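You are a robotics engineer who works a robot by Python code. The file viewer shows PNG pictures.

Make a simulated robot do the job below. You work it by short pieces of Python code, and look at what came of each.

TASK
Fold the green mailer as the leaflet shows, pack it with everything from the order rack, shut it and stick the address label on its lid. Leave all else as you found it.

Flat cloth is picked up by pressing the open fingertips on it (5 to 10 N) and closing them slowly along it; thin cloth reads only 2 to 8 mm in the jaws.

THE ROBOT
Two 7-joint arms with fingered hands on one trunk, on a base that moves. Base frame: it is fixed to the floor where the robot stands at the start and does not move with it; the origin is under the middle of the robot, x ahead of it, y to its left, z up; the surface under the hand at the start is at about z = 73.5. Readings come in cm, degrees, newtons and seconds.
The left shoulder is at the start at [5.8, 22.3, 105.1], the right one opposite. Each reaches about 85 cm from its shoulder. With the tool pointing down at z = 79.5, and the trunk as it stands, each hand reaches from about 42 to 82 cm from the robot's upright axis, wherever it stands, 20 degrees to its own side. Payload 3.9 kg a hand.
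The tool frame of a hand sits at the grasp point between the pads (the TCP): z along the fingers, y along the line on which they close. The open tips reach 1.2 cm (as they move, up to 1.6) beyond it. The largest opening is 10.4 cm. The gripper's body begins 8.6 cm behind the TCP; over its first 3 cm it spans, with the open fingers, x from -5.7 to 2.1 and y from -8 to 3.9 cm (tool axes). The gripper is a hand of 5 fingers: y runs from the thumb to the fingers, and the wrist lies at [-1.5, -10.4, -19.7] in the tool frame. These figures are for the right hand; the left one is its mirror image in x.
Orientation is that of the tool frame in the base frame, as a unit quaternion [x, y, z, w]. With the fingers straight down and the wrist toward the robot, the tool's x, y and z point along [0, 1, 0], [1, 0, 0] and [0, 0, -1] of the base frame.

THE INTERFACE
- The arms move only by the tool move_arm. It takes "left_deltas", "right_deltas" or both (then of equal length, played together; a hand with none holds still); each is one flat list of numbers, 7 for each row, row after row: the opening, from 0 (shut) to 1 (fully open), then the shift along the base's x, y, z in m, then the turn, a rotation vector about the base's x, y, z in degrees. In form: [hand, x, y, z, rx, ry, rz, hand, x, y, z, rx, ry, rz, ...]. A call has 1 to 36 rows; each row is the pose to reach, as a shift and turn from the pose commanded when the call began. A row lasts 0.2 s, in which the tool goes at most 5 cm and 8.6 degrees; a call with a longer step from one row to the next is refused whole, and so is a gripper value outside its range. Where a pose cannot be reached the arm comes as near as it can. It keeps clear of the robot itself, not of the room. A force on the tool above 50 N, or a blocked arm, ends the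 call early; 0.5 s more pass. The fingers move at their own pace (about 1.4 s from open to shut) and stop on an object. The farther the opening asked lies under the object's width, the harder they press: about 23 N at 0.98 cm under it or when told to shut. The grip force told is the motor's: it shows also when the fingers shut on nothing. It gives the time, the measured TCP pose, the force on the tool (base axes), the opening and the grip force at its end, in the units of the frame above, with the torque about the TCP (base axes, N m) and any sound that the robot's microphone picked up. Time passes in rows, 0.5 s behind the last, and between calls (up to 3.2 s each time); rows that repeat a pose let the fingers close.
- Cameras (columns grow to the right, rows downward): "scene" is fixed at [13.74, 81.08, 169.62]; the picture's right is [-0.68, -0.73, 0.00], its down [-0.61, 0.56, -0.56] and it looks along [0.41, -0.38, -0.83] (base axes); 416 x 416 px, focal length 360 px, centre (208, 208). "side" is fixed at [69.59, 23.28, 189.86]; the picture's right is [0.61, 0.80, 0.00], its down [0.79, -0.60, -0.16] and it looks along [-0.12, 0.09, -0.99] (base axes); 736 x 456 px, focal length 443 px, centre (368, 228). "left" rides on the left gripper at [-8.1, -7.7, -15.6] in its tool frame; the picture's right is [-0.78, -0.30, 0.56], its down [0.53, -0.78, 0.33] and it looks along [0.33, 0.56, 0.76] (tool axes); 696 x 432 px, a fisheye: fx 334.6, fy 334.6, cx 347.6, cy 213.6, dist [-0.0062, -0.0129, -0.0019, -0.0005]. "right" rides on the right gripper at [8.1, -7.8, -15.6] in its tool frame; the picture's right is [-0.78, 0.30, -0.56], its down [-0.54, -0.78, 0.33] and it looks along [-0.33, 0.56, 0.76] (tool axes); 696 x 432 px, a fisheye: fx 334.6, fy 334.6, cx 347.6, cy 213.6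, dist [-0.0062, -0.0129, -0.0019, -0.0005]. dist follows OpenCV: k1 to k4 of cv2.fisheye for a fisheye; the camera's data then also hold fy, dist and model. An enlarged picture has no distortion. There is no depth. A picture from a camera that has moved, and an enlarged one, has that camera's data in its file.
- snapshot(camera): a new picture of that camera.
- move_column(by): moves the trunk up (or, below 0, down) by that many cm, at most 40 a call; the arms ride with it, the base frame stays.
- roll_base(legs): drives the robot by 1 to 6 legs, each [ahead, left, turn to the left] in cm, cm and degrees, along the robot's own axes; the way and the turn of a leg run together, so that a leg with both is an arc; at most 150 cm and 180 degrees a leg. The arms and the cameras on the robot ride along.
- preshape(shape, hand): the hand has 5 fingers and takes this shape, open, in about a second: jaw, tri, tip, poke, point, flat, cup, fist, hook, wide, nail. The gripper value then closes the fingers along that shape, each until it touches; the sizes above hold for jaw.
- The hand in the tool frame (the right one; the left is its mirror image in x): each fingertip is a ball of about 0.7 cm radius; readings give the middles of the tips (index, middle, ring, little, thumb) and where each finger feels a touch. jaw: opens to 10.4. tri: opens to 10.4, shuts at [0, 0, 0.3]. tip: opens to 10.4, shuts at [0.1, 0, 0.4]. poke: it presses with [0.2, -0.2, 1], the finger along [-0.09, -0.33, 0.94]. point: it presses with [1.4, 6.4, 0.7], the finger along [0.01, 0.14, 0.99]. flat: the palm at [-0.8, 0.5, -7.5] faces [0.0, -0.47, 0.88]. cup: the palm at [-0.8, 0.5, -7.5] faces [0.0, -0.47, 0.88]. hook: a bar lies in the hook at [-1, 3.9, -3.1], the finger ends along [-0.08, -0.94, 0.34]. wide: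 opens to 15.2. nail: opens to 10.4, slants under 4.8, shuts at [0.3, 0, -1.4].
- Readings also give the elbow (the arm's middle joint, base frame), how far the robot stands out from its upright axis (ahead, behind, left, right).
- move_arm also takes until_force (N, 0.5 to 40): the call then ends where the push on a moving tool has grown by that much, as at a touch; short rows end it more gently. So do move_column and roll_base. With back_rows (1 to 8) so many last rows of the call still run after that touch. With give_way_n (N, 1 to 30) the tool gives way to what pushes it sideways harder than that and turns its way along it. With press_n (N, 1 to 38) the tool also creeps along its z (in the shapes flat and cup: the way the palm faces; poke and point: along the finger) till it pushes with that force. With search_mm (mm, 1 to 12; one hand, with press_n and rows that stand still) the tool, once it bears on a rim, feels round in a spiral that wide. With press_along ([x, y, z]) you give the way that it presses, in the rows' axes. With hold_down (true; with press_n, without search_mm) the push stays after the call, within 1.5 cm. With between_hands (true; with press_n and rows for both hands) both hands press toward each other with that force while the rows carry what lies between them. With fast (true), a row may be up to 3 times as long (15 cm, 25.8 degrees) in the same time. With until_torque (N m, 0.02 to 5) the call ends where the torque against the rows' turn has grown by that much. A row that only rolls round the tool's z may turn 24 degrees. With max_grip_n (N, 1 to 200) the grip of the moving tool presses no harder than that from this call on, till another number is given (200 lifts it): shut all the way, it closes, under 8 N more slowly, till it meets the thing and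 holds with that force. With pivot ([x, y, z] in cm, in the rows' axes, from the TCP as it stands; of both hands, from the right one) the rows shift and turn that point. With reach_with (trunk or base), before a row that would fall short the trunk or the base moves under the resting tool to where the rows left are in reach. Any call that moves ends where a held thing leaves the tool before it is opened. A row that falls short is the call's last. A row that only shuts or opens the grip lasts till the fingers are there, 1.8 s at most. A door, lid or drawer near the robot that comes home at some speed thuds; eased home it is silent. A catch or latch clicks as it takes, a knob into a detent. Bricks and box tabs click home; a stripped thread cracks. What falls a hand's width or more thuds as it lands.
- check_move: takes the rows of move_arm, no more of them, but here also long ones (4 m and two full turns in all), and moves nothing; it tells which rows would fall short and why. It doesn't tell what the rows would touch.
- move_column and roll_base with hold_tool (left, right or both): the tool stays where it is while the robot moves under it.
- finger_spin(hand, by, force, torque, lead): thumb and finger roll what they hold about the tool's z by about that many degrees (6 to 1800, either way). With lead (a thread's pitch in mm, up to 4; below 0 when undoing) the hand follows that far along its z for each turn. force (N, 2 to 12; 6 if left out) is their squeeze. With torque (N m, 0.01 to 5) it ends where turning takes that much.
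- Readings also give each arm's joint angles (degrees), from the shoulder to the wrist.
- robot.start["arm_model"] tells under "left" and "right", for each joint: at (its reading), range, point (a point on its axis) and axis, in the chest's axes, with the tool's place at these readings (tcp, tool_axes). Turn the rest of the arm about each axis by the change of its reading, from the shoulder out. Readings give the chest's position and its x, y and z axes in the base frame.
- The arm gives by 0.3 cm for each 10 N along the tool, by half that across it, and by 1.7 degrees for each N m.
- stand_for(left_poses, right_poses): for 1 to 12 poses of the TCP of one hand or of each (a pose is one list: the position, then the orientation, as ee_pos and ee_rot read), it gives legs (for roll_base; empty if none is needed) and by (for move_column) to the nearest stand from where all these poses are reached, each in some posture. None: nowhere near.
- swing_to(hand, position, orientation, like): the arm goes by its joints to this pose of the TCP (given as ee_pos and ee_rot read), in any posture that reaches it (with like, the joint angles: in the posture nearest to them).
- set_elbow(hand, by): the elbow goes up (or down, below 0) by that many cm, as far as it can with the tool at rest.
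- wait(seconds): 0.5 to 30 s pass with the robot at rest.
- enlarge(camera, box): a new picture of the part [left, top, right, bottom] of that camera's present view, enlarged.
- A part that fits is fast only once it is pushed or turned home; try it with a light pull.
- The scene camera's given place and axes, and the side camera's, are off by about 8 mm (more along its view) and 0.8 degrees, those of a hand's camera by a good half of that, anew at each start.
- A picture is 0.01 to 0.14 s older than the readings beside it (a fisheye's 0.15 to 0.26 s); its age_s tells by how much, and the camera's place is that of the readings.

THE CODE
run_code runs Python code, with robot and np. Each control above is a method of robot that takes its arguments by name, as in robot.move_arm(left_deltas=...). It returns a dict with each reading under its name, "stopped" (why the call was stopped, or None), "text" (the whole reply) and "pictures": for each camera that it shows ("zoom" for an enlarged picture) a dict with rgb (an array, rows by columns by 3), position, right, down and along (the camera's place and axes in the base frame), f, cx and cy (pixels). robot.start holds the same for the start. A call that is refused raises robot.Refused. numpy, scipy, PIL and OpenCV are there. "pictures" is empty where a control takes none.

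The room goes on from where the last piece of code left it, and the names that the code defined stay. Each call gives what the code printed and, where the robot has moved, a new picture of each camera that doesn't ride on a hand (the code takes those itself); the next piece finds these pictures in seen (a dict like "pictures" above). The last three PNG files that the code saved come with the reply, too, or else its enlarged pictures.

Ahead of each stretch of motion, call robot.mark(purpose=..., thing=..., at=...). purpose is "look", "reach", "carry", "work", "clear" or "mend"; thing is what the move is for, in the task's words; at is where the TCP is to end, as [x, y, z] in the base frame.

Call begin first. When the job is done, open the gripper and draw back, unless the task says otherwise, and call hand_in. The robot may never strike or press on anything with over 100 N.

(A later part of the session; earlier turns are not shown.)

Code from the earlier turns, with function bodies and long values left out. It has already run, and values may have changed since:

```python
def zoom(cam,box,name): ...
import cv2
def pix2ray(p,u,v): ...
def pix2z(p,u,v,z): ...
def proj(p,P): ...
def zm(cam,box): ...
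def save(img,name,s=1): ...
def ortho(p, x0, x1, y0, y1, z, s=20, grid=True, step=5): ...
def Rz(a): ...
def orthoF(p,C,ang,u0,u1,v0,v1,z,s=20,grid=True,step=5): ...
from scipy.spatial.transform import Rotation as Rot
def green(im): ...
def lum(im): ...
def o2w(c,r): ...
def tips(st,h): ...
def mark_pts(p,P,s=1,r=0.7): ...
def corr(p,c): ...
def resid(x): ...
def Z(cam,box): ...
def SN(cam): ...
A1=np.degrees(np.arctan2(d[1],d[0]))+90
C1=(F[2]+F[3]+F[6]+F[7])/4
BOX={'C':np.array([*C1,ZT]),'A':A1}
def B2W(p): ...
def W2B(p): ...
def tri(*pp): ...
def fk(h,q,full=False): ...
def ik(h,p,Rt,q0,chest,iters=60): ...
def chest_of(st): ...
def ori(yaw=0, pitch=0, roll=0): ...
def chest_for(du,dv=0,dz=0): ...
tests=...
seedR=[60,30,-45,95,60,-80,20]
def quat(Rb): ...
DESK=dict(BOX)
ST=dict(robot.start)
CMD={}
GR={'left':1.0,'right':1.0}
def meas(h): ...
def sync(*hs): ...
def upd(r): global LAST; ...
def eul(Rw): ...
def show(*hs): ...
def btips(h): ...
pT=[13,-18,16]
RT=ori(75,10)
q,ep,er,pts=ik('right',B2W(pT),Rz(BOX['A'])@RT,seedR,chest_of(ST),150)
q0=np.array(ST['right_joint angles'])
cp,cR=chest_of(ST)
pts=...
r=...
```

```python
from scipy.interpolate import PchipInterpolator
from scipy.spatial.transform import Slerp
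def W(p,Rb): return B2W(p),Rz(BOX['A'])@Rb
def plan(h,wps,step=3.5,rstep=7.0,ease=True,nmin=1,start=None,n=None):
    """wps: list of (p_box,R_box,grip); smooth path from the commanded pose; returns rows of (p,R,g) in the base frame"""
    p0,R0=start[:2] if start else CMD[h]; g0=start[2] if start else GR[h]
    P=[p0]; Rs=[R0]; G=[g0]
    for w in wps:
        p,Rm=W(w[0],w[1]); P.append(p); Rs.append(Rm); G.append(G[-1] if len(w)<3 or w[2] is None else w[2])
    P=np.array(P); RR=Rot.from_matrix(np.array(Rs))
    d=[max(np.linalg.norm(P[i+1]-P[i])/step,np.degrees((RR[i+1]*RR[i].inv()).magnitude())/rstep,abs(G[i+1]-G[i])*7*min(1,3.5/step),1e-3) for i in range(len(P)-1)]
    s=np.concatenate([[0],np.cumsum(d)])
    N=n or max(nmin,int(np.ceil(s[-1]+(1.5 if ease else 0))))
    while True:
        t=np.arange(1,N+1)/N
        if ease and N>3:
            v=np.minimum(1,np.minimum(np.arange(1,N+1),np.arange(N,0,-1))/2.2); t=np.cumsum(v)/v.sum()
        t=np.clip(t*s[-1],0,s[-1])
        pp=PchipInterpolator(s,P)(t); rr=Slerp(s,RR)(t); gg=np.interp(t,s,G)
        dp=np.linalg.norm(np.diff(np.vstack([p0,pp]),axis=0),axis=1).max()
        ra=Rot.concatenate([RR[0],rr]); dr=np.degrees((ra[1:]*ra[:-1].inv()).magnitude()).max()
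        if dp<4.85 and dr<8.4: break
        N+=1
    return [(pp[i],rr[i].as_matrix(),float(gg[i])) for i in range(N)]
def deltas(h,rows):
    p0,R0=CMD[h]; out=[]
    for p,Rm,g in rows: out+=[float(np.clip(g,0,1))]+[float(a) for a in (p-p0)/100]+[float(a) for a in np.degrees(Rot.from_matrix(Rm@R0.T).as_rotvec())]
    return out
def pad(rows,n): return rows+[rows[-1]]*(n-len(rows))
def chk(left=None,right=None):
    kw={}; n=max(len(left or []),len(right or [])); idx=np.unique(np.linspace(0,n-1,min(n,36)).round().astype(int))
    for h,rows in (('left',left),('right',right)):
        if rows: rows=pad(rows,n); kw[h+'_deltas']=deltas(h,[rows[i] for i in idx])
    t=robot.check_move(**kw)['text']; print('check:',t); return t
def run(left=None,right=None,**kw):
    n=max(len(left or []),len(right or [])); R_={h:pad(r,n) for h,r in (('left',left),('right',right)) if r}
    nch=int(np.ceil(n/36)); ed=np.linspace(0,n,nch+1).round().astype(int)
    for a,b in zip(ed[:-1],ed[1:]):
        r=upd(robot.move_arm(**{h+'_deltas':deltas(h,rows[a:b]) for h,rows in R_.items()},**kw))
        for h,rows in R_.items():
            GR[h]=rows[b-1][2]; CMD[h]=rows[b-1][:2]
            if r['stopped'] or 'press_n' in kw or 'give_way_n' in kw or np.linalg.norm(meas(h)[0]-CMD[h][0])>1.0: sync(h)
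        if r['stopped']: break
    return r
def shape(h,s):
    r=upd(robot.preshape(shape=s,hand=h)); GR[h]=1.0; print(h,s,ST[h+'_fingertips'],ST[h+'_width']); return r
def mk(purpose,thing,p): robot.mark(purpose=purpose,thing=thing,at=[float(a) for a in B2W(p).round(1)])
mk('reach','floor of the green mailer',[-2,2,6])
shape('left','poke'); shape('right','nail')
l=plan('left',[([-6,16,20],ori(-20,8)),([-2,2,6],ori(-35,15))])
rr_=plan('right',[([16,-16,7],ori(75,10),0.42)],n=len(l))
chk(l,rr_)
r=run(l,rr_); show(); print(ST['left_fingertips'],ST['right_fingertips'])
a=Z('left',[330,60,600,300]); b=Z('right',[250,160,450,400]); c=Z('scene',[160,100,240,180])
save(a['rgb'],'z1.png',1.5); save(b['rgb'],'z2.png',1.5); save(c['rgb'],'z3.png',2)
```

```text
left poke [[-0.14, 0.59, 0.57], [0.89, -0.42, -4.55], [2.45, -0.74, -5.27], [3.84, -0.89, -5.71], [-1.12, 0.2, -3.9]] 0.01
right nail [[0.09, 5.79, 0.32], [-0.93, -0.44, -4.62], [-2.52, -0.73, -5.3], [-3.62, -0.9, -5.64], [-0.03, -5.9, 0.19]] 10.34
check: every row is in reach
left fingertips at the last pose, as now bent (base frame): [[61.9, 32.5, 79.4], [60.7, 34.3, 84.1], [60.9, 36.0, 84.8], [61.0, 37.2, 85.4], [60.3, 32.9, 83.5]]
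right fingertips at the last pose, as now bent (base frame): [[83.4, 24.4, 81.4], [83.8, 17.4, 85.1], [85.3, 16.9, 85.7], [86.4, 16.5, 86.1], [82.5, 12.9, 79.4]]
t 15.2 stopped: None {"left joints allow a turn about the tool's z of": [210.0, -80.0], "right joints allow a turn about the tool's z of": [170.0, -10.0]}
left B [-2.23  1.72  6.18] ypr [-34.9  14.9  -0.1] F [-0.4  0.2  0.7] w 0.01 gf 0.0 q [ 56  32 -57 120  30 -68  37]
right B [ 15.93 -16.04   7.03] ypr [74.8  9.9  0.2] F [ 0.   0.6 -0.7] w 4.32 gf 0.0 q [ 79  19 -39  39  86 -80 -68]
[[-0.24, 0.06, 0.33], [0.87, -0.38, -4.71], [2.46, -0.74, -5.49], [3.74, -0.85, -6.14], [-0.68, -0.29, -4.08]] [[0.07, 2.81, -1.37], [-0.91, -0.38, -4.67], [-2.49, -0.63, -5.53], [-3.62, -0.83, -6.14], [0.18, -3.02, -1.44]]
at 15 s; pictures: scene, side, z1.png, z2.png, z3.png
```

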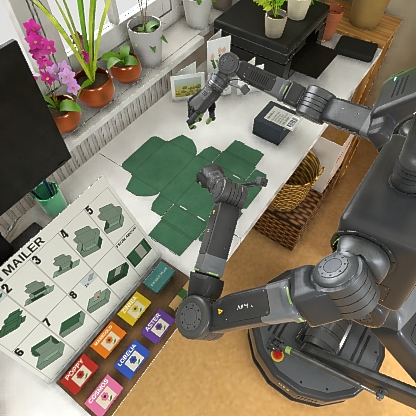

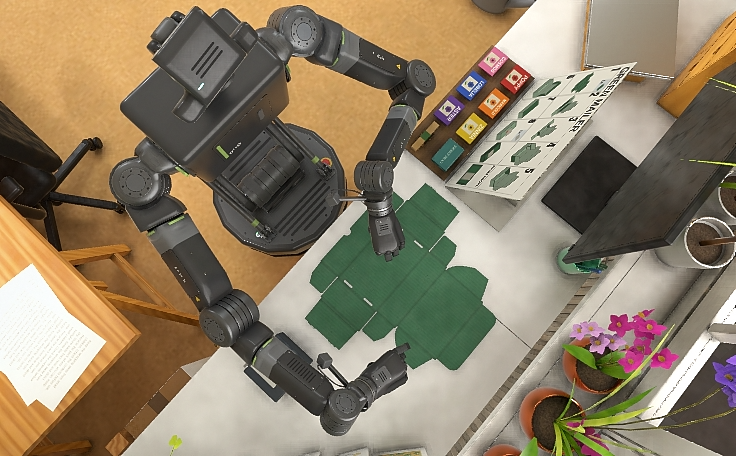

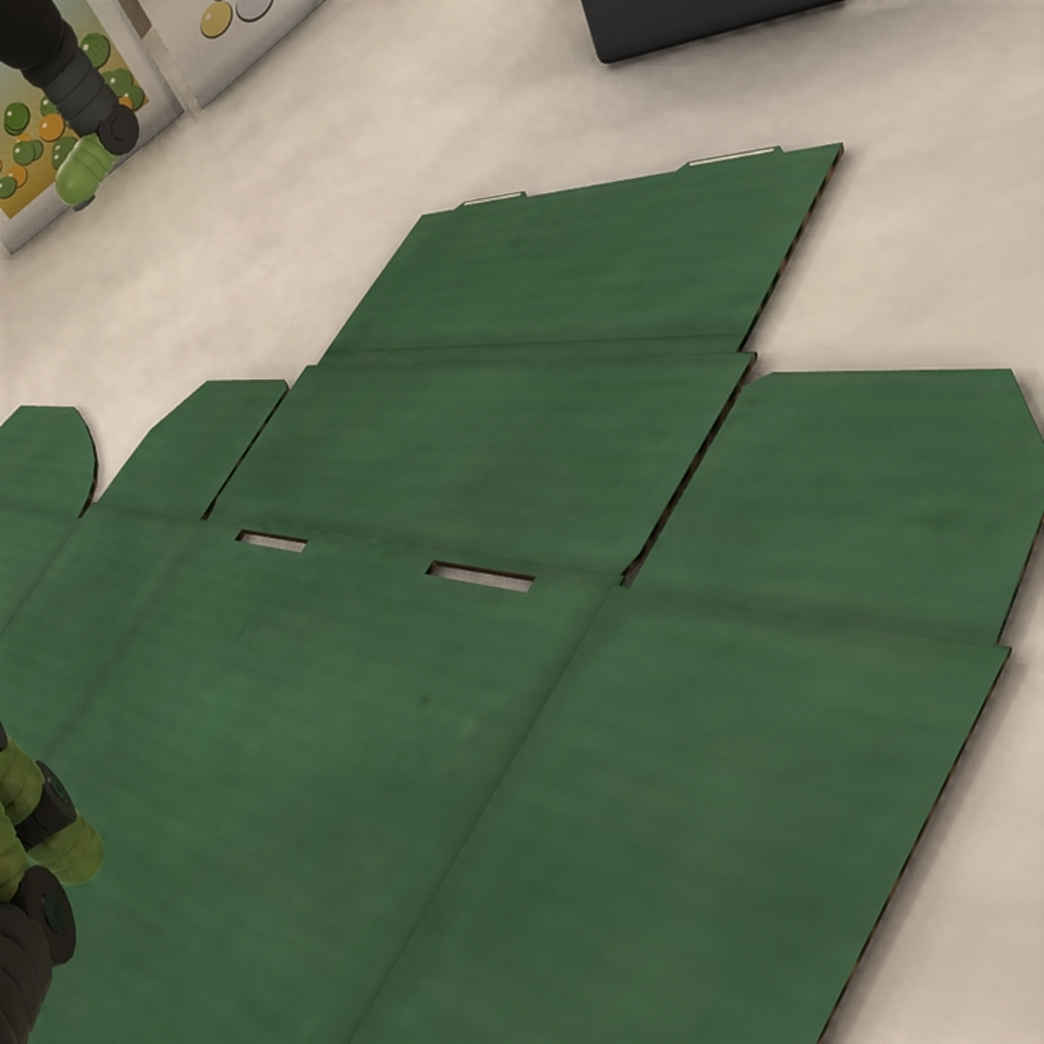

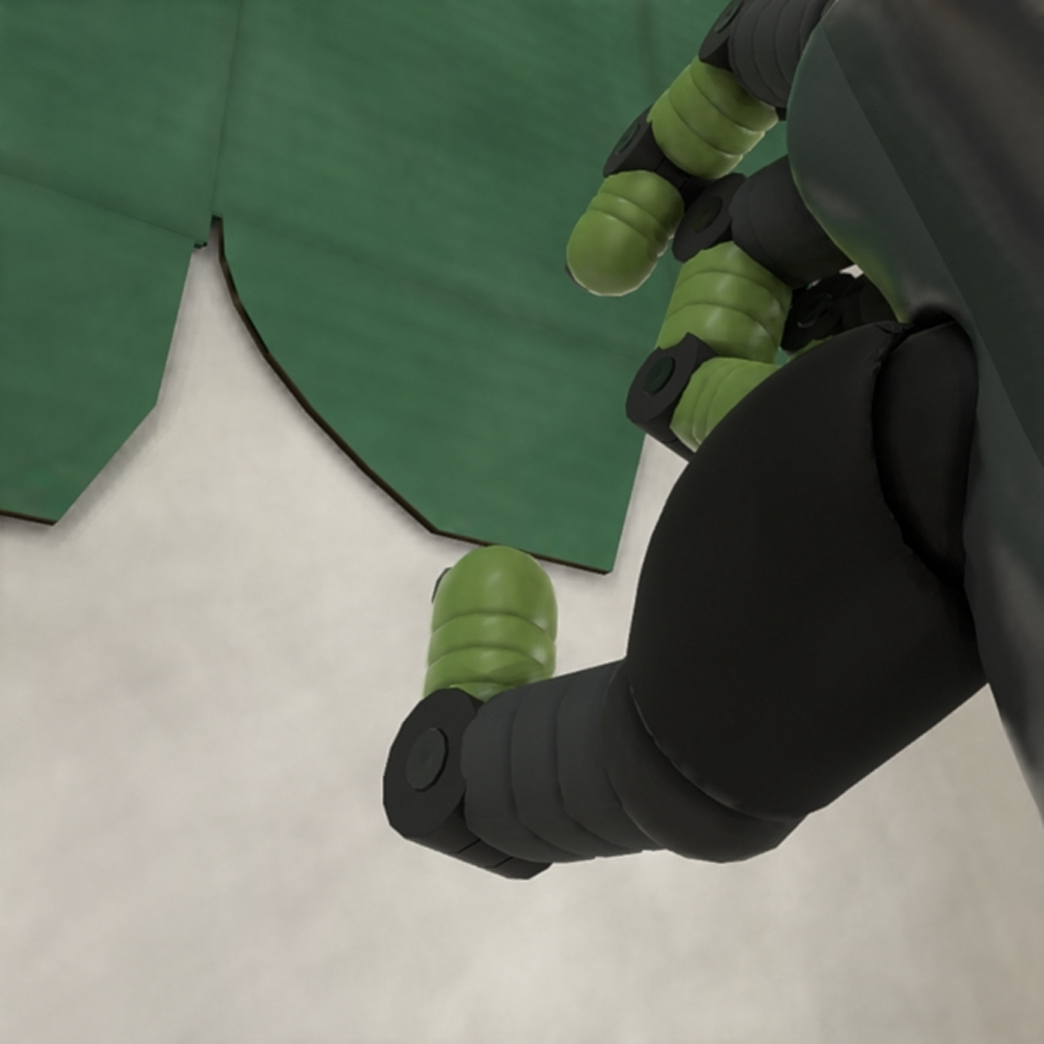

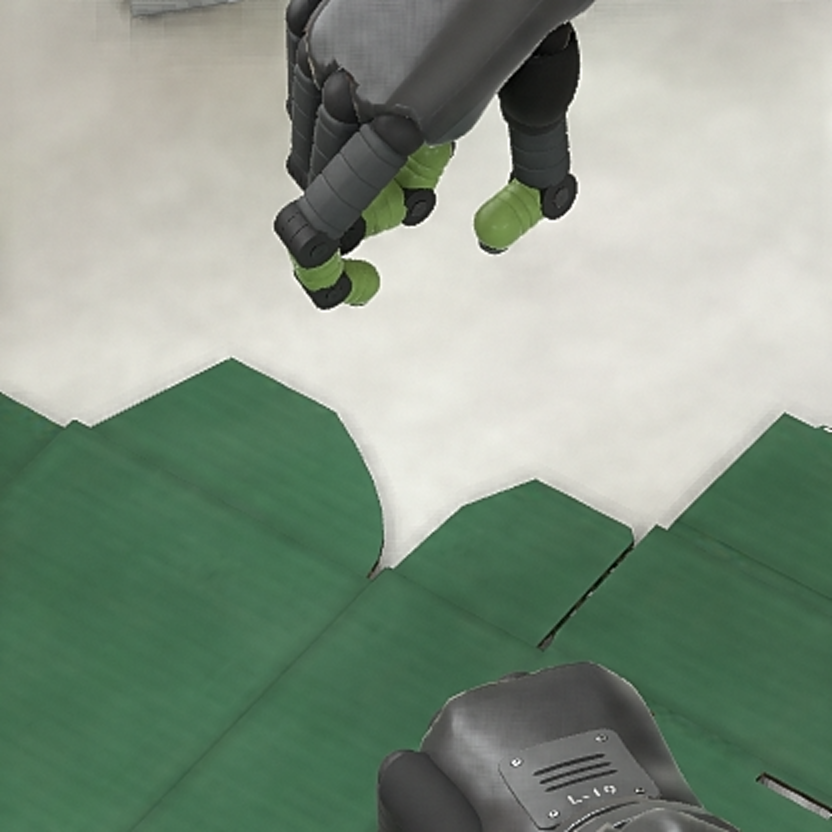

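```python
def tcp_for(tipB,Rb,off): return np.asarray(tipB,float)-Rb@np.asarray(off,float)
POKE={'left':np.array([-0.24,0.06,0.33]),'right':np.array([0.24,0.06,0.33])}
RH=ori(-35,15)
mk('reach','floor of the green mailer',[-5.5,0,1.2])
l=plan('left',[(tcp_for([-5.5,0,2.2],RH,POKE['left']),RH)],step=2.5)
run(l)
l=plan('left',[(tcp_for([-5.5,0,0.2],RH,POKE['left']),RH)],step=0.25,ease=False)
r=run(l,until_force=4); show('left'); print(btips('left')[0], ST['left_fingertips'][0]); print(r['text'])
```

```text
t 18.6 stopped: stopped in row 9 (left hand): the force on the tool changed by as much as was asked; the commanded pose now lies on the row's line, as far along as the tool got {'left_touch': [[-0.4, 0.2, 1.0], None, None, None, None], "left joints allow a turn about the tool's z of": [230.0, -80.0], 'stopped in row 9 (left hand)': "the force on the tool changed by as much as was asked; the commanded pose now lies on the row's line, as far along as the tool got"}
left B [-5.57  0.06  1.28] ypr [-34.9  14.9  -0.1] F [ 1.2 -0.3  1.2] w 0.01 gf 0.1 q [ 48  31 -61 122  19 -67  40]
[-5.71972777 -0.07433129  0.98855407] [-0.2, -0.12, 0.27]
time_s: 18.6
left_ee_pos: [58.8, 30.45, 74.78]
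left_ee_rot: [0.831, 0.541, 0.07, 0.109]
left_wrist_force: [1.2, -0.1, 1.2]
left_ft_torque: [-0.04, 0.0, 0.0]
left_width: 0.01
left_grasp_force: 0.1
left_shape: poke
left_fingertips: [[-0.2, -0.12, 0.27], [0.87, -0.38, -4.71], [2.46, -0.74, -5.49], [3.74, -0.85, -6.14], [-0.68, -0.29, -4.08]]
left_touch: [[-0.4, 0.2, 1.0], -, -, -, -]
left_joint angles: [48.5, 30.9, -61.1, 121.8, 19.2, -66.7, 39.9]
left_elbow: [30.43, 62.93, 82.86]
right_ee_pos: [82.99, 18.75, 80.52]
right_ee_rot: [0.037, 0.996, 0.086, 0.001]
right_wrist_force: [-0.2, 0.2, -0.3]
right_ft_torque: [0.01, 0.0, -0.01]
right_width: 4.32
right_grasp_force: 0.1
right_shape: nail
right_fingertips: [[0.07, 2.81, -1.37], [-0.91, -0.38, -4.67], [-2.49, -0.63, -5.53], [-3.62, -0.83, -6.14], [0.18, -3.02, -1.44]]
right_joint angles: [78.9, 18.8, -38.9, 38.7, 86.5, -80.3, -68.3]
right_elbow: [54.18, -2.98, 95.58]
left joints allow a turn about the tool's z of: [230.0, -80.0]
trunk travel left (down, up): [-17.5, 21.7]
robot x, y, heading: [12.87, 21.49, 10.9]
stands out: [74.4, 42.3, 45.0, 38.9]
chest position: [15.29, 21.77, 105.57]
chest axes: [[0.9679, 0.1854, -0.1697], [-0.1881, 0.9822, 0.0002], [0.1667, 0.0317, 0.9855]]
stopped in row 9 (left hand): the force on the tool changed by as much as was asked; the commanded pose now lies on the row's line, as far along as the tool got
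at 19 s; pictures: scene, side
```

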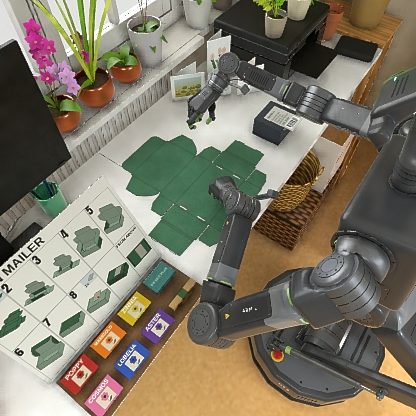

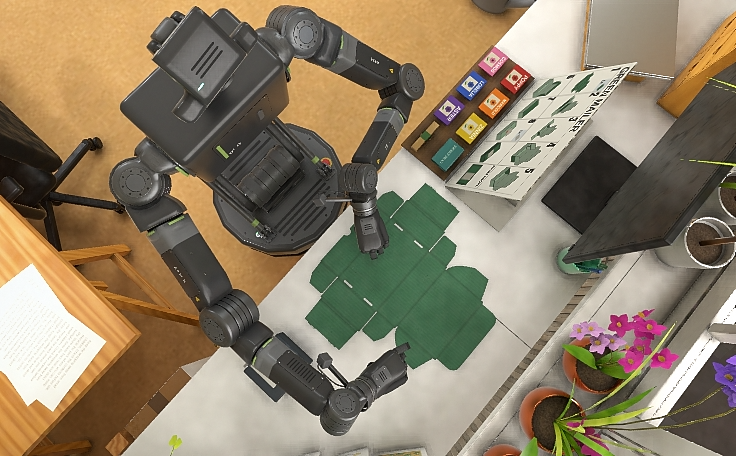

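```python
mk('work','green mailer: draw it to the desk edge',[-19.4,0,1.1])
p=W2B(CMD['left'][0]); 
r=run(plan('left',[(p+[0,0,-0.22],RH)],n=2,ease=False)+plan('left',[(p+[0,0,-0.22],RH)],n=1,ease=False)); show('left')
if 2<ST['left_wrist_force'][2]<12:
    b0=np.array(ST['robot x, y, heading'])
    r=upd(robot.roll_base(legs=[[-13.6,0,0]])); sync(); show(); print(btips('left')[0],ST['robot x, y, heading'])
    s=Z('side',[250,130,490,370]); save(orthoF(s,C1,A1,-32,25,-28,28,73.7,18),'z1.png')
    c=Z('scene',[140,130,300,290]); save(c['rgb'],'z2.png',2)
```

```text
t 19.7 stopped: None {'left_touch': [[-0.48, 0.34, 1.06], None, None, None, None], "left joints allow a turn about the tool's z of": [230.0, -80.0]}
left B [-5.62  0.06  1.32] ypr [-35.   15.4   0.3] F [-1.   0.2  3.9] w 0.01 gf 0.0 q [ 48  31 -61 122  19 -66  40]
t 21.7 stopped: None {}
left B [-18.94   0.06   1.07] ypr [-35.   15.1   0.2] F [-0.6  0.1  0.2] w 0.01 gf 0.1 q [ 48  31 -61 122  18 -66  40]
right B [  2.54 -16.02   6.97] ypr [74.7  9.9  0.3] F [ 0.9 -0.2 -0.4] w 4.32 gf 0.0 q [ 79  19 -39  39  86 -80 -68]
[-19.08167032  -0.18222095   0.77336807] [0.14, 18.88, 10.7]
at 22 s; pictures: scene, side, z1.png, z2.png
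```

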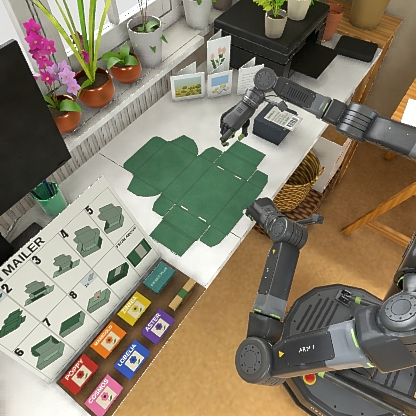

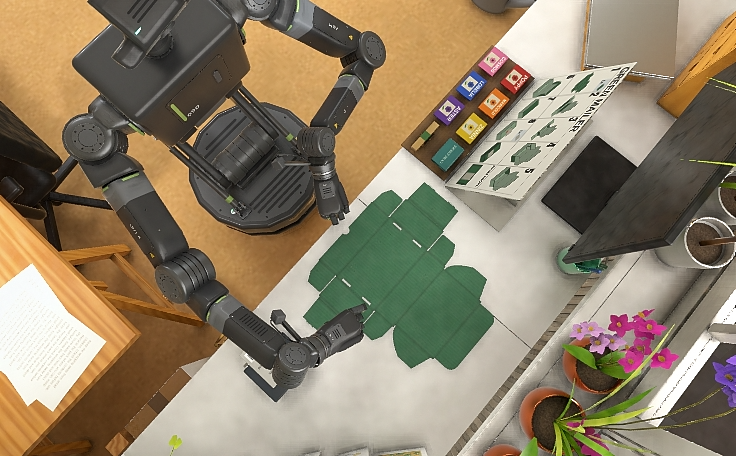

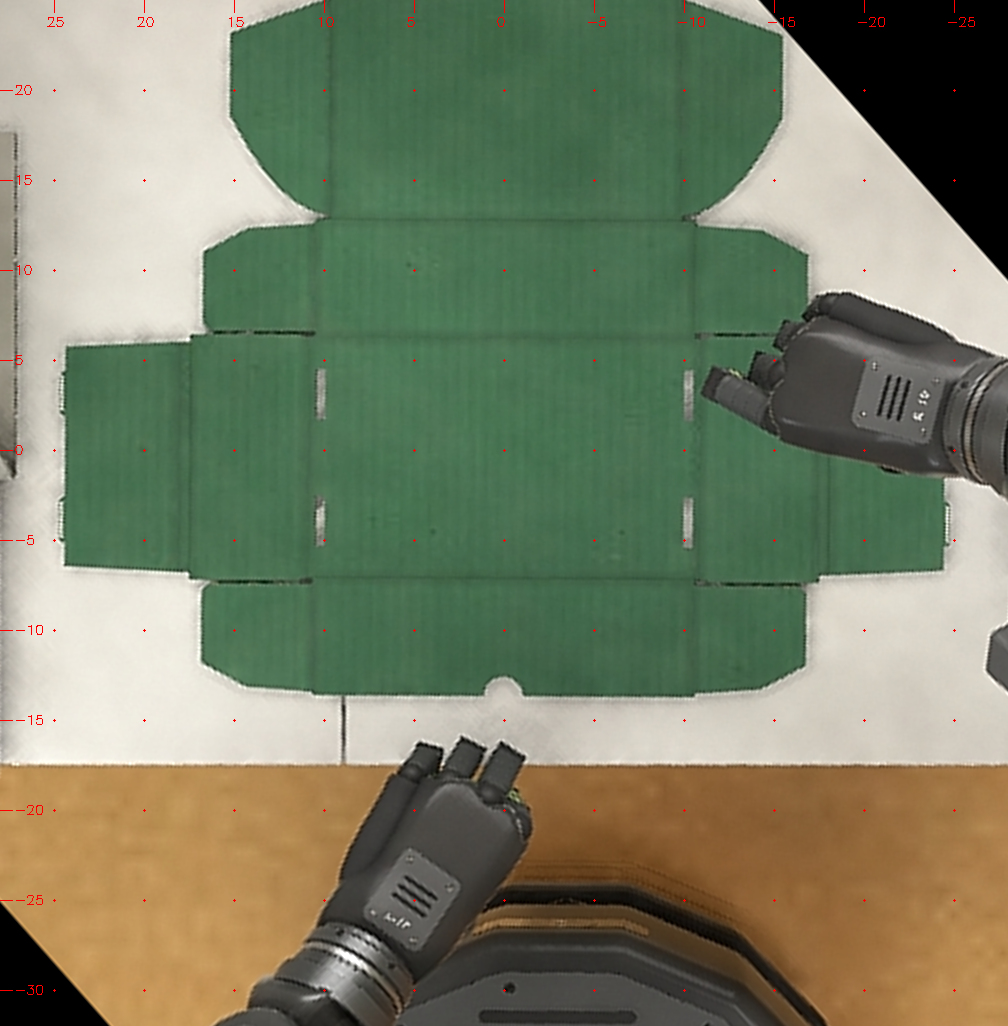

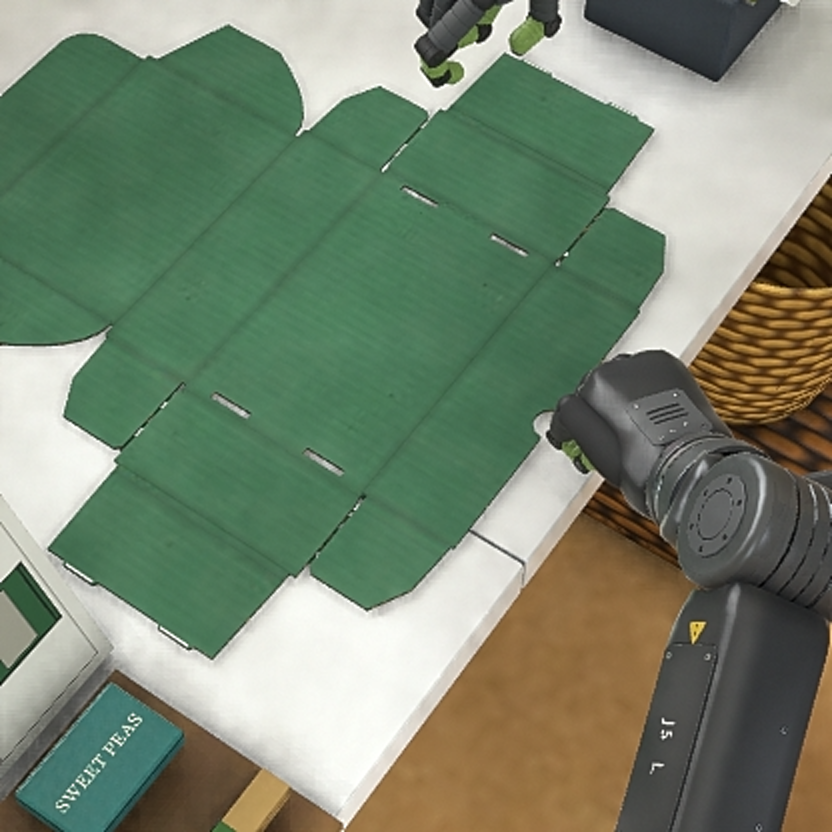

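```python
mk('mend','green mailer: finger pad on the floor panel',[-5.8,0,1.3])
RH=ori(-35,36)
T=lambda tip,Rb=None:tcp_for(tip,RH if Rb is None else Rb,POKE['left'])
l=plan('left',[(T([-17,0,3.5],ori(-35,20)),ori(-35,20)),(T([-8,0,3.5]),RH),(T([-5.8,0,1.7]),RH)],step=3)
chk(l); run(l)
r=run(plan('left',[(T([-5.8,0,0.3]),RH)],step=0.2,ease=False),until_force=3); show('left'); print(btips('left')[0], ST['left_fingertips'][0])
```

```text
check: every row is in reach
left fingertips at the last pose, as now bent (base frame): [[58.4, 30.4, 75.1], [56.0, 32.8, 79.0], [56.0, 34.6, 79.4], [55.9, 35.9, 79.9], [55.7, 31.3, 78.5]]
t 25.5 stopped: stopped in row 7 (left hand): the force on the tool changed by as much as was asked; the commanded pose now lies on the row's line, as far along as the tool got {'left_touch': [[-0.17, -0.4, 0.76], None, None, None, None], "left joints allow a turn about the tool's z of": [310.0, -70.0], 'stopped in row 7 (left hand)': "the force on the tool changed by as much as was asked; the commanded pose now lies on the row's line, as far along as the tool got"}
left B [-5.86  0.43  1.03] ypr [-34.7  36.2  -0. ] F [-1.3  0.5  1.7] w 0.01 gf 0.1 q [ 46  28 -54  99  10 -30  36]
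[-5.7450162   0.16305376  0.91319343] [-0.15, 0.13, 0.24]
at 25 s; pictures: scene, side
```

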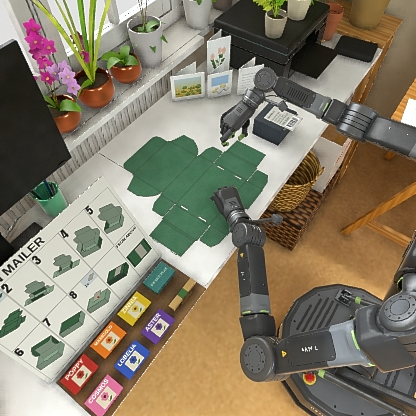

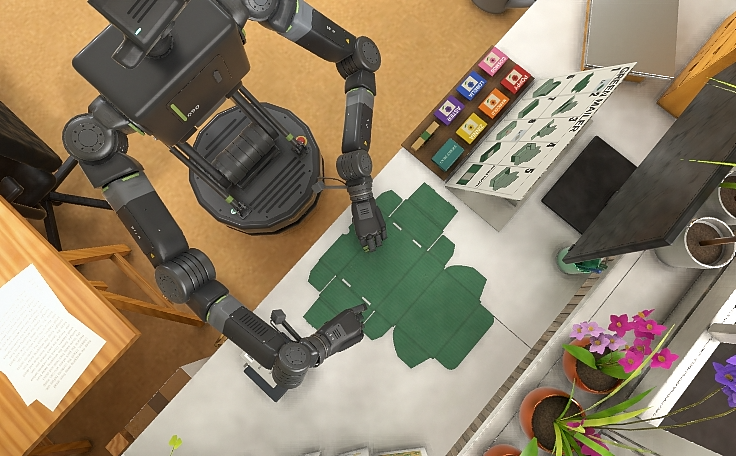

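```python
mk('work','green mailer: draw it to the desk edge',[-10,0.4,1.0])
p=W2B(CMD['left'][0])
l=plan('left',[(p,RH)],n=3,ease=False)+plan('left',[(p+[-4,0,0],RH)],step=0.7)
r=run(l,press_n=5,press_along=[0,0,-1]); show('left'); print(btips('left')[0], ST['left_fingertips'][0])
s=Z('side',[250,130,490,370]); save(orthoF(s,C1,A1,-32,25,-28,28,73.7,18),'z1.png')
```

```text
t 28.0 stopped: None {'left_touch': [[-0.23, -0.25, 0.69], None, None, None, None], "left joints allow a turn about the tool's z of": [310.0, -60.0]}
left B [-9.58  0.44  0.85] ypr [-35.4  36.5   0. ] F [ 3.  -0.9  7.4] w 0.01 gf 0.0 q [ 40  30 -52 106   6 -33  37]
[-9.54157749  0.11876286  0.57448628] [-0.24, 0.01, 0.35]
at 28 s; pictures: scene, side, z1.png
```

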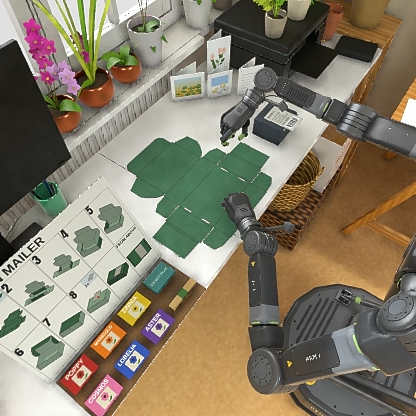

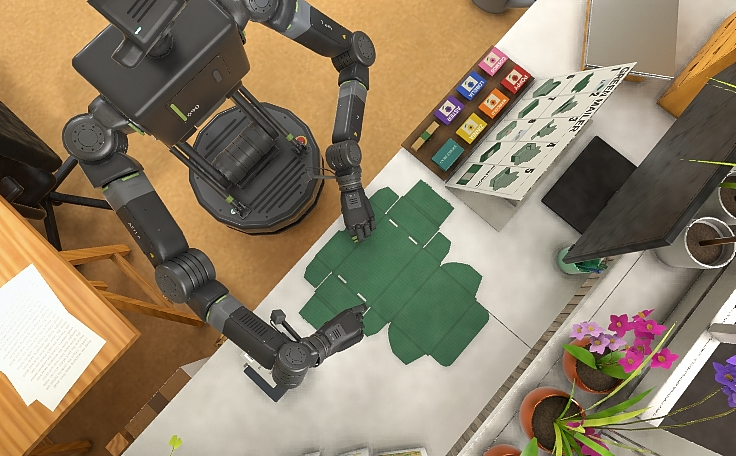

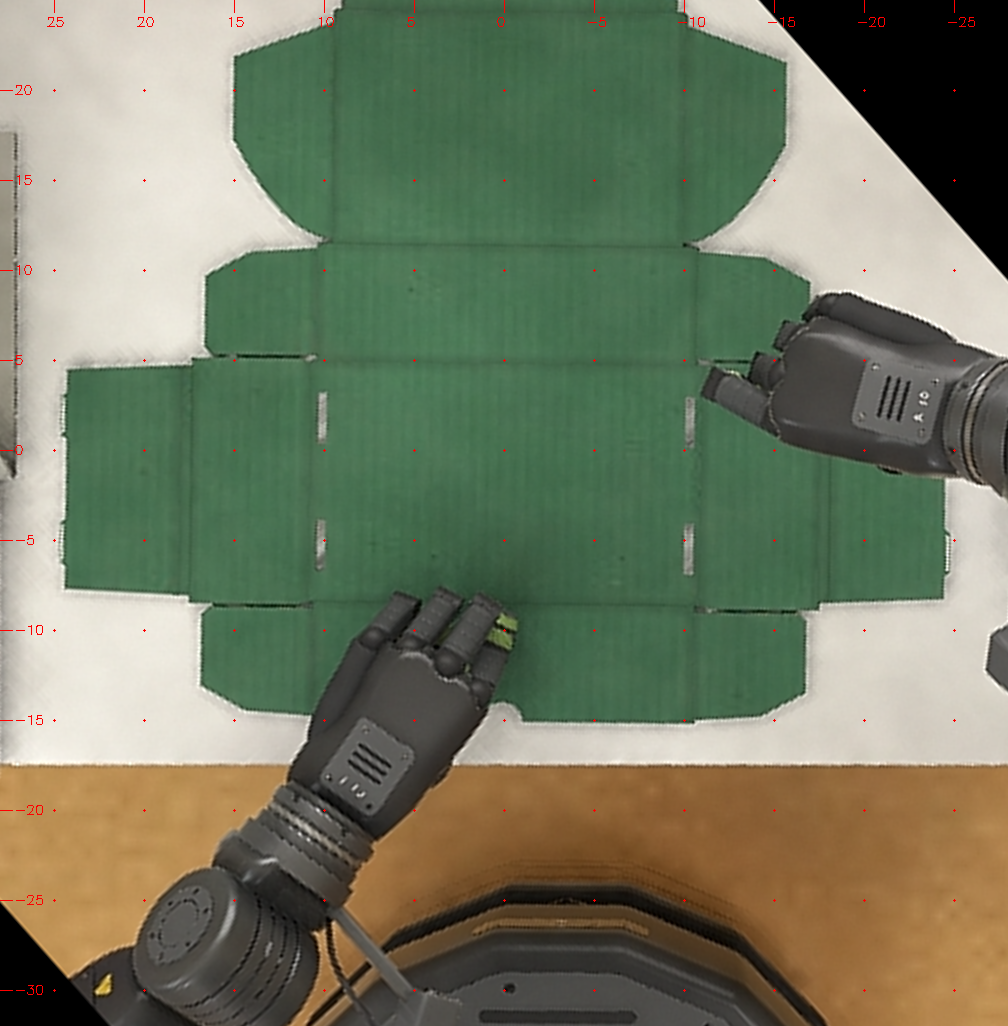

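```python
mk('work','green mailer: draw it to the desk edge',[-15,0.4,0.9])
p=W2B(CMD['left'][0])
l=plan('left',[(p,RH)],n=4,ease=False)+plan('left',[(p+[-5,0,0],RH)],step=0.7)
r=run(l,press_n=11,press_along=[0,0,-1]); show('left'); print(btips('left')[0], ST['left_fingertips'][0])
s=Z('side',[250,130,490,370]); save(orthoF(s,C1,A1,-32,25,-28,28,73.7,18),'z1.png')
```

```text
t 31.2 stopped: None {'left_touch': [[-0.39, -0.08, 0.68], None, None, None, None], "left joints allow a turn about the tool's z of": [310.0, -60.0]}
left B [-14.55   0.56   0.87] ypr [-35.2  36.4   0.2] F [ 3.6  0.8 11.9] w 0.01 gf 0.1 q [ 32  31 -51 116   1 -37  38]
[-14.50430652   0.05819459   0.52565897] [-0.39, 0.06, 0.47]
at 31 s; pictures: scene, side, z1.png
```

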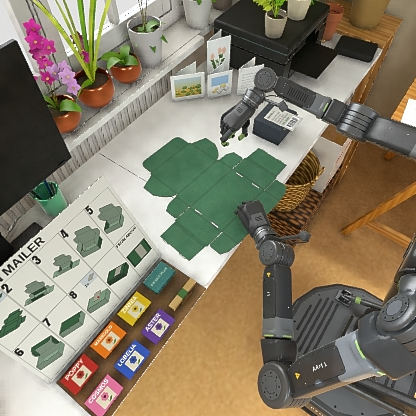

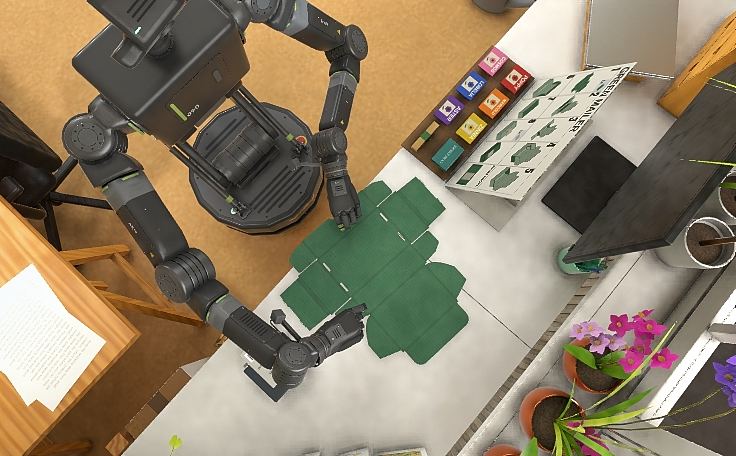

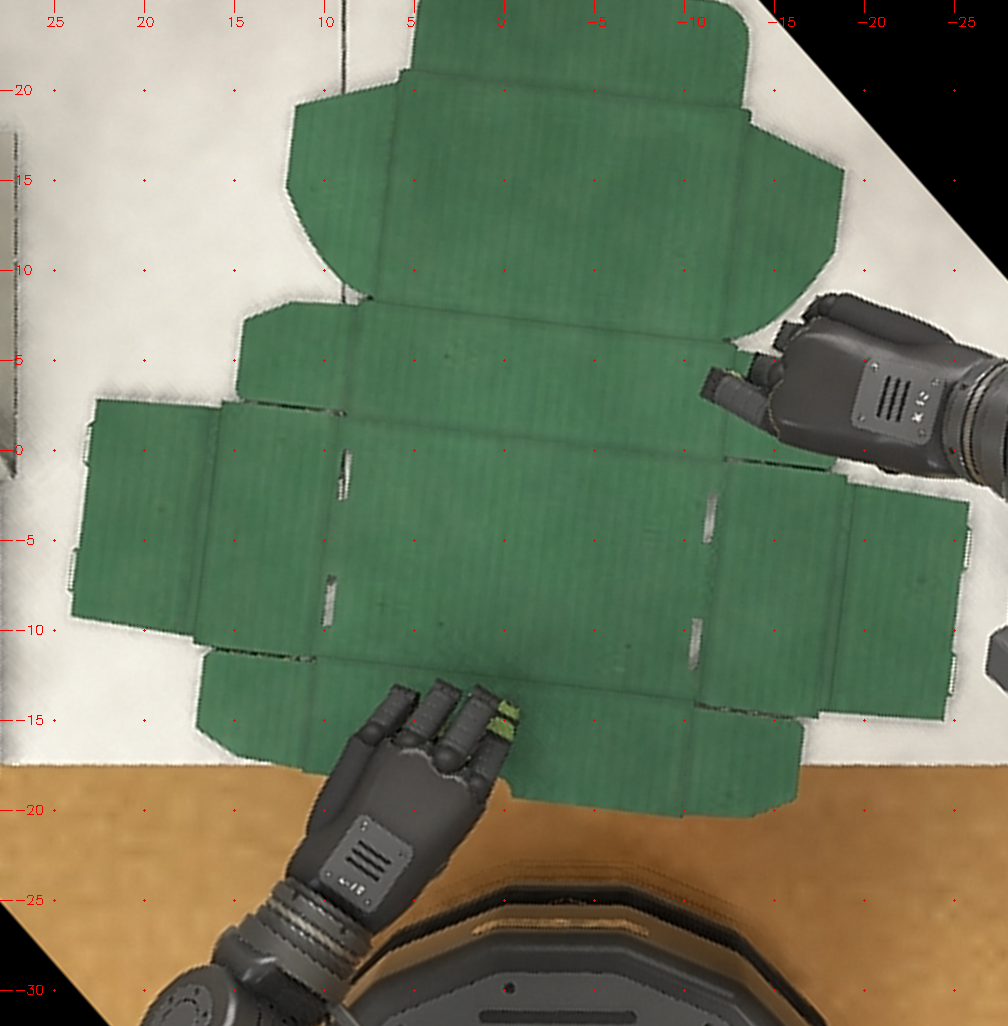

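```python
def rotline(pt,ax,deg):
    Rm=Rot.from_rotvec(np.array(ax,float)*np.radians(deg)).as_matrix(); T=np.eye(4); T[:3,:3]=Rm; T[:3,3]=np.array(pt)-Rm@np.array(pt,float); return T
HZ=0.1
PAN={'floor':(None,None,None,[(-6.68,-10.85),(6.68,-10.85),(6.68,10.85),(-6.68,10.85)]),
 'front':('floor',(-6.68,0,HZ),(0,1,0),[(-6.68,-10.6),(-13.17,-10.6),(-13.17,-1.1),(-12.1,0),(-13.17,1.1),(-13.17,10.6),(-6.68,10.6)]),
 'back':('floor',(6.68,0,HZ),(0,-1,0),[(6.68,-10.6),(13.25,-10.6),(13.25,10.6),(6.68,10.6)]),
 'lid':('back',(13.25,0,HZ),(0,-1,0),[(13.25,-9.8),(26.28,-9.8),(26.28,9.8),(13.25,9.8)]),
 'tuck':('lid',(26.28,0,HZ),(0,-1,0),[(26.28,-9.2),(30.2,-9.2),(31.6,-8.6),(32.16,-7.2),(32.16,7.2),(31.6,8.6),(30.2,9.2),(26.28,9.2)])}
for n,s in (('L',1),('R',-1)):
    ear=[(6.95,10.6),(6.95,16.45),(7.3,16.8),(11.45,16.8),(12.7,14.3),(12.95,10.6)]
    PAN['earF'+n]=('front',(0,10.6*s,HZ),(s,0,0),[(-a,b*s) for a,b in ear])
    PAN['earB'+n]=('back',(0,10.6*s,HZ),(s,0,0),[(a,b*s) for a,b in ear])
    PAN['side'+n]=('floor',(0,10.85*s,HZ),(s,0,0),[(-6.75,10.85*s),(-6.75,17.5*s),(6.75,17.5*s),(6.75,10.85*s)])
    PAN['spine'+n]=('side'+n,(0,17.5*s,HZ),(s,0,0),[(-6.4,17.5*s),(-6.38,18.1*s),(6.38,18.1*s),(6.4,17.5*s)])
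    PAN['inner'+n]=('spine'+n,(0,18.1*s,HZ),(s,0,0),[(-6.38,18.1*s),(-6.07,24.44*s),(6.07,24.44*s),(6.38,18.1*s)])
    PAN['wing'+n]=('lid',(0,9.7*s,HZ),(s,0,0),[(a,b*s) for a,b in [(13.5,9.7),(13.6,10.7),(14.2,11.7),(15.1,12.7),(16.9,14.1),(19,15.35),(23.6,15.35),(25.5,9.7)]])
ANG={k:0.0 for k in PAN}
def frames(A):
    T={}
    for k,(par,pt,ax,poly) in PAN.items():
        T[k]=np.eye(4) if par is None else T[par]@rotline(pt,ax,A.get(k,0))
    return T
def onp(k,u,v,w=0,A=None):
    """point of panel k (flat coordinates u,v; w toward the inner face) in the box frame"""
    return (frames(A or ANG)[k]@np.array([u,v,HZ+w,1.]))[:3]
def polys(A):
    T=frames(A); return {k:(np.array([[a,b,HZ,1] for a,b in PAN[k][3]])@T[k].T)[:,:3] for k in PAN}
def b2w(P,box=None):
    box=box or BOX; return np.asarray(P)@Rz(box['A']).T+box['C']
def overlay(p,A=None,box=None,s=1,pts=None):
    im=cv2.resize(p['rgb'],None,fx=s,fy=s,interpolation=cv2.INTER_CUBIC)
    for k,P in polys(A or ANG).items():
        Wp=b2w(P,box)
        for a,b in zip(Wp,np.roll(Wp,-1,0)):
            L_=a+(b-a)*np.linspace(0,1,8)[:,None]
            if ((L_-p['position'])@p['along']).min()<1: continue
            uv=proj(p,L_)*s-0.5
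            if np.abs(uv).max()<1e4: cv2.polylines(im,[(uv*8).astype(np.int32)],False,(255,40,40),1,cv2.LINE_AA,3)
    return im
def boxzoom(cam,P,m=8):
    p=SN(cam); uv=proj(p,b2w(P)); h,w=p['rgb'].shape[:2]
    b=[max(0,uv[:,0].min()-m),max(0,uv[:,1].min()-m),min(w,uv[:,0].max()+m),min(h,uv[:,1].max()+m)]
    return Z(cam,[int(a) for a in b])
def allpts(A=None): return np.vstack(list(polys(A or ANG).values()))
def gmask(p):
    f=p['rgb'].astype(np.float32); r,g,b=f[...,0],f[...,1],f[...,2]
    return np.clip(((g-r)/(g+r+10)-0.03)/0.12,0,1)
def render(p,A,box,ss=1):
    h,w=p['rgb'].shape[:2]; m=np.zeros((h,w),np.uint8)
    for k,P in polys(A).items():
        uv=proj(p,b2w(P,box))-0.5
        cv2.fillPoly(m,[(np.clip(uv,-5000,5000)*16).astype(np.int32)],255,cv2.LINE_AA,4)
    return m.astype(np.float32)/255
from scipy.optimize import minimize
def fit(ps,keys,pose=True,A=None,apply=True):
    A=dict(A or ANG); G=[gmask(p) for p in ps]
    dark=[((p['rgb'].astype(float).mean(-1)<115)&(g<0.3)) for p,g in zip(ps,G)]
    Wt=[1-cv2.erode(d.astype(np.uint8),np.ones((3,3),np.uint8)).astype(np.float32) for d in dark]
    def un(x):
        B=dict(A); box=dict(BOX); i=0
        if pose: box={'C':BOX['C']+np.array([x[0],x[1],0]),'A':BOX['A']+x[2]*3}; i=3
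        for k,a in zip(keys,x[i:]): B[k]=A[k]+a*8
        return B,box
    def cost(x):
        B,box=un(x); return sum((w*np.abs(render(p,B,box)-g)).mean() for p,g,w in zip(ps,G,Wt))
    n=len(keys)+3*pose; x=np.zeros(n)
    for sc in (1.0,0.3):
        x=minimize(cost,x,method='Nelder-Mead',options=dict(initial_simplex=np.vstack([x,x+np.eye(n)*sc]),xatol=0.01,fatol=1e-6,maxfev=120*n)).x
    B,box=un(x)
    if apply: ANG.update(B); BOX.update(box)
    print('box in desk frame',((box['C']-DESK['C'])@Rz(DESK['A'])).round(2),round(box['A']-DESK['A'],1),{k:round(B[k]) for k in keys})
    return B,box
def D2W(p): return Rz(DESK['A'])@np.asarray(p,float)+DESK['C']
def W2D(p): return (np.asarray(p,float)-DESK['C'])@Rz(DESK['A'])
BOX['C']=D2W([-6.1,-0.8,0]); BOX['A']=DESK['A']-6.9
s=boxzoom('side',allpts()); c=boxzoom('scene',allpts())
fit([s,c],[]); save(overlay(s,s=1.5),'z1.png'); save(overlay(c,s=2),'z2.png'); show()
print('edge in box frame',W2B(D2W([-17.5,10,0])),W2B(D2W([-17.5,-10,0])))
```

```text
box in desk frame [-6.08 -0.87  0.  ] -6.8 {}
t 31.2 stopped: None {'left_touch': [[-0.39, -0.08, 0.68], None, None, None, None], "left joints allow a turn about the tool's z of": [310.0, -60.0]}
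left B [-8.58  0.42  0.87] ypr [-28.4  36.4   0.2] F [ 3.5  1.2 11.9] w 0.01 gf 0.1 q [ 32  31 -51 116   1 -37  38]
right B [ 10.38 -13.78   7.12] ypr [81.5  9.9  0.3] F [-0.  -0.2 -0.2] w 4.32 gf 0.0 q [ 79  19 -39  38  86 -80 -68]
edge in box frame [-12.63241906   9.43846486   0.        ] [-10.25218549 -10.41939223   0.        ]
at 31 s; pictures: z1.png, z2.png
```

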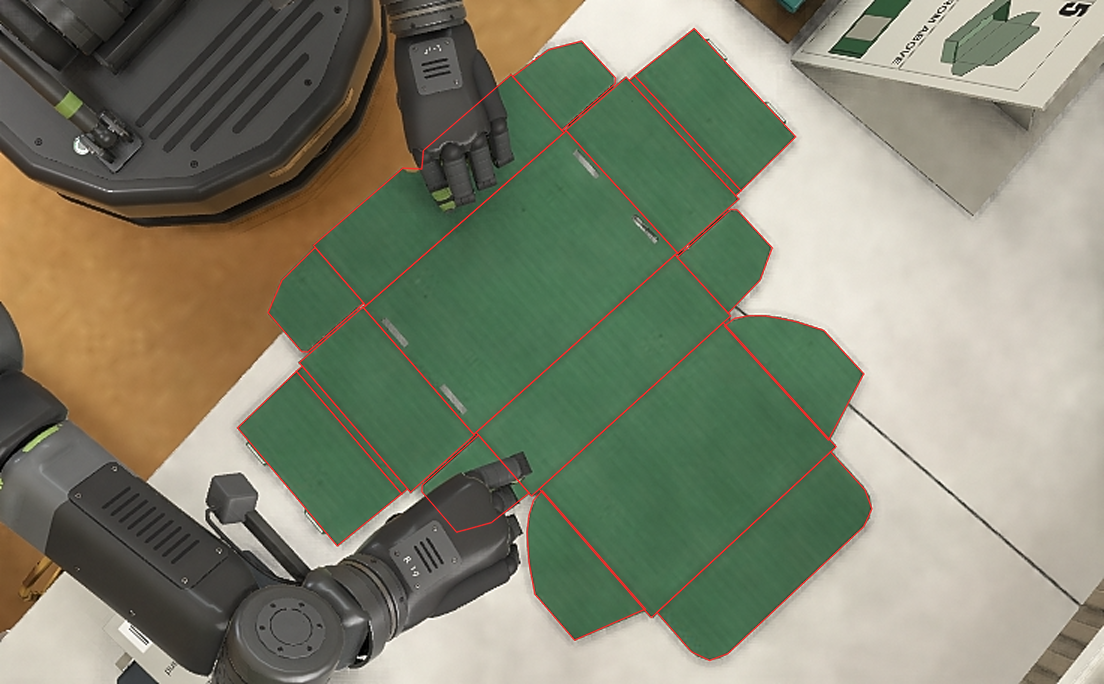

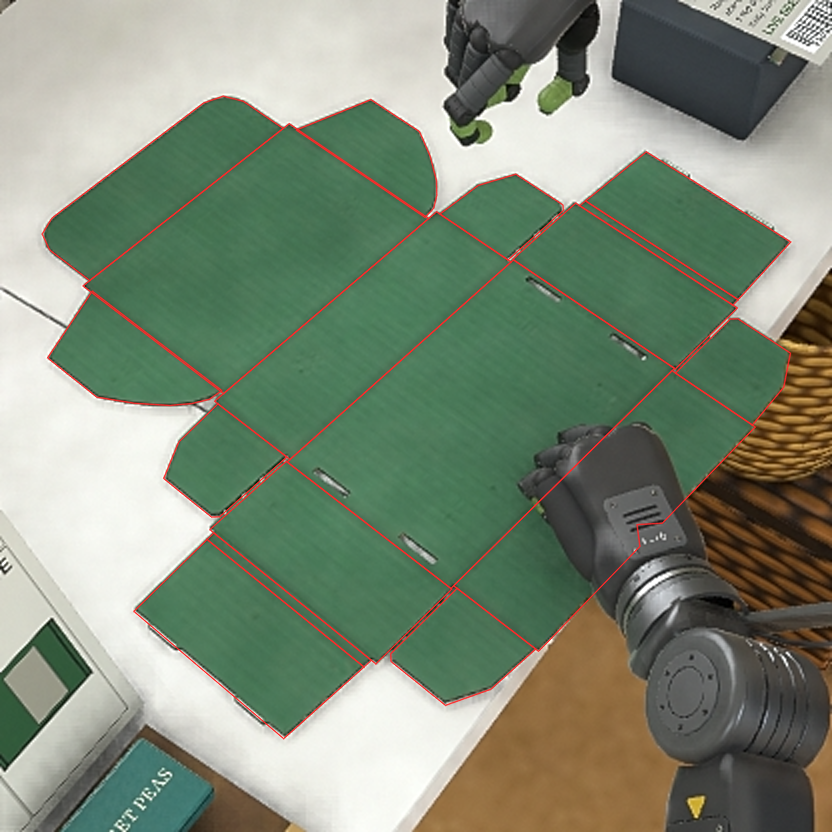

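```python
BODY=[((-1.5,-10.4,-19.7),5.0),((-1.5,-7.4,-15.7),3.7),((-1.5,-5.5,-13.3),3.5),((0.3,-2.2,-11),2.0),((-3.4,-2.2,-11),2.3),((0.6,1,-8.8),1.7),((-1.7,1.2,-8.6),1.8),((-4,0.8,-9),1.7),((8.5,-8.4,-16.5),2.2),((0.3,-4.3,-9),1.6)]
def mir(h,p): p=np.array(p,float); return p*[-1,1,1] if h=='left' else p
def toolpt(h,P):
    p,Rm=meas(h); return mir(h,(P-p)@Rm)
def drawsph(p,S,s=1):
    im=cv2.resize(p['rgb'],None,fx=s,fy=s,interpolation=cv2.INTER_CUBIC)
    for q,r in S:
        d=(q-p['position'])@p['along']
        if d<2: continue
        uv=proj(p,q)*s
        if np.all(np.abs(uv)<1e4): cv2.circle(im,(int(uv[0]*8),int(uv[1]*8)),int(r*p['f']/d*s*8),(255,0,0),1,cv2.LINE_AA,3)
    return im
def bodyW(h,pose=None):
    p,Rm=pose or meas(h); return [(p+Rm@mir(h,c),r) for c,r in BODY]
S_=bodyW('right')+[(t,0.7) for t in tips(ST,'right')]
P_=W2B(np.array([q for q,r in S_]))
hs=boxzoom('side',P_,18); hc=boxzoom('scene',P_,14); hl=boxzoom('left',P_,30)
save(drawsph(hs,S_,1.5),'z1.png'); save(drawsph(hc,S_,2.4),'z2.png'); save(drawsph(hl,S_,1.5),'z3.png')
```

```text
at 31 s; pictures: z1.png, z2.png, z3.png
```

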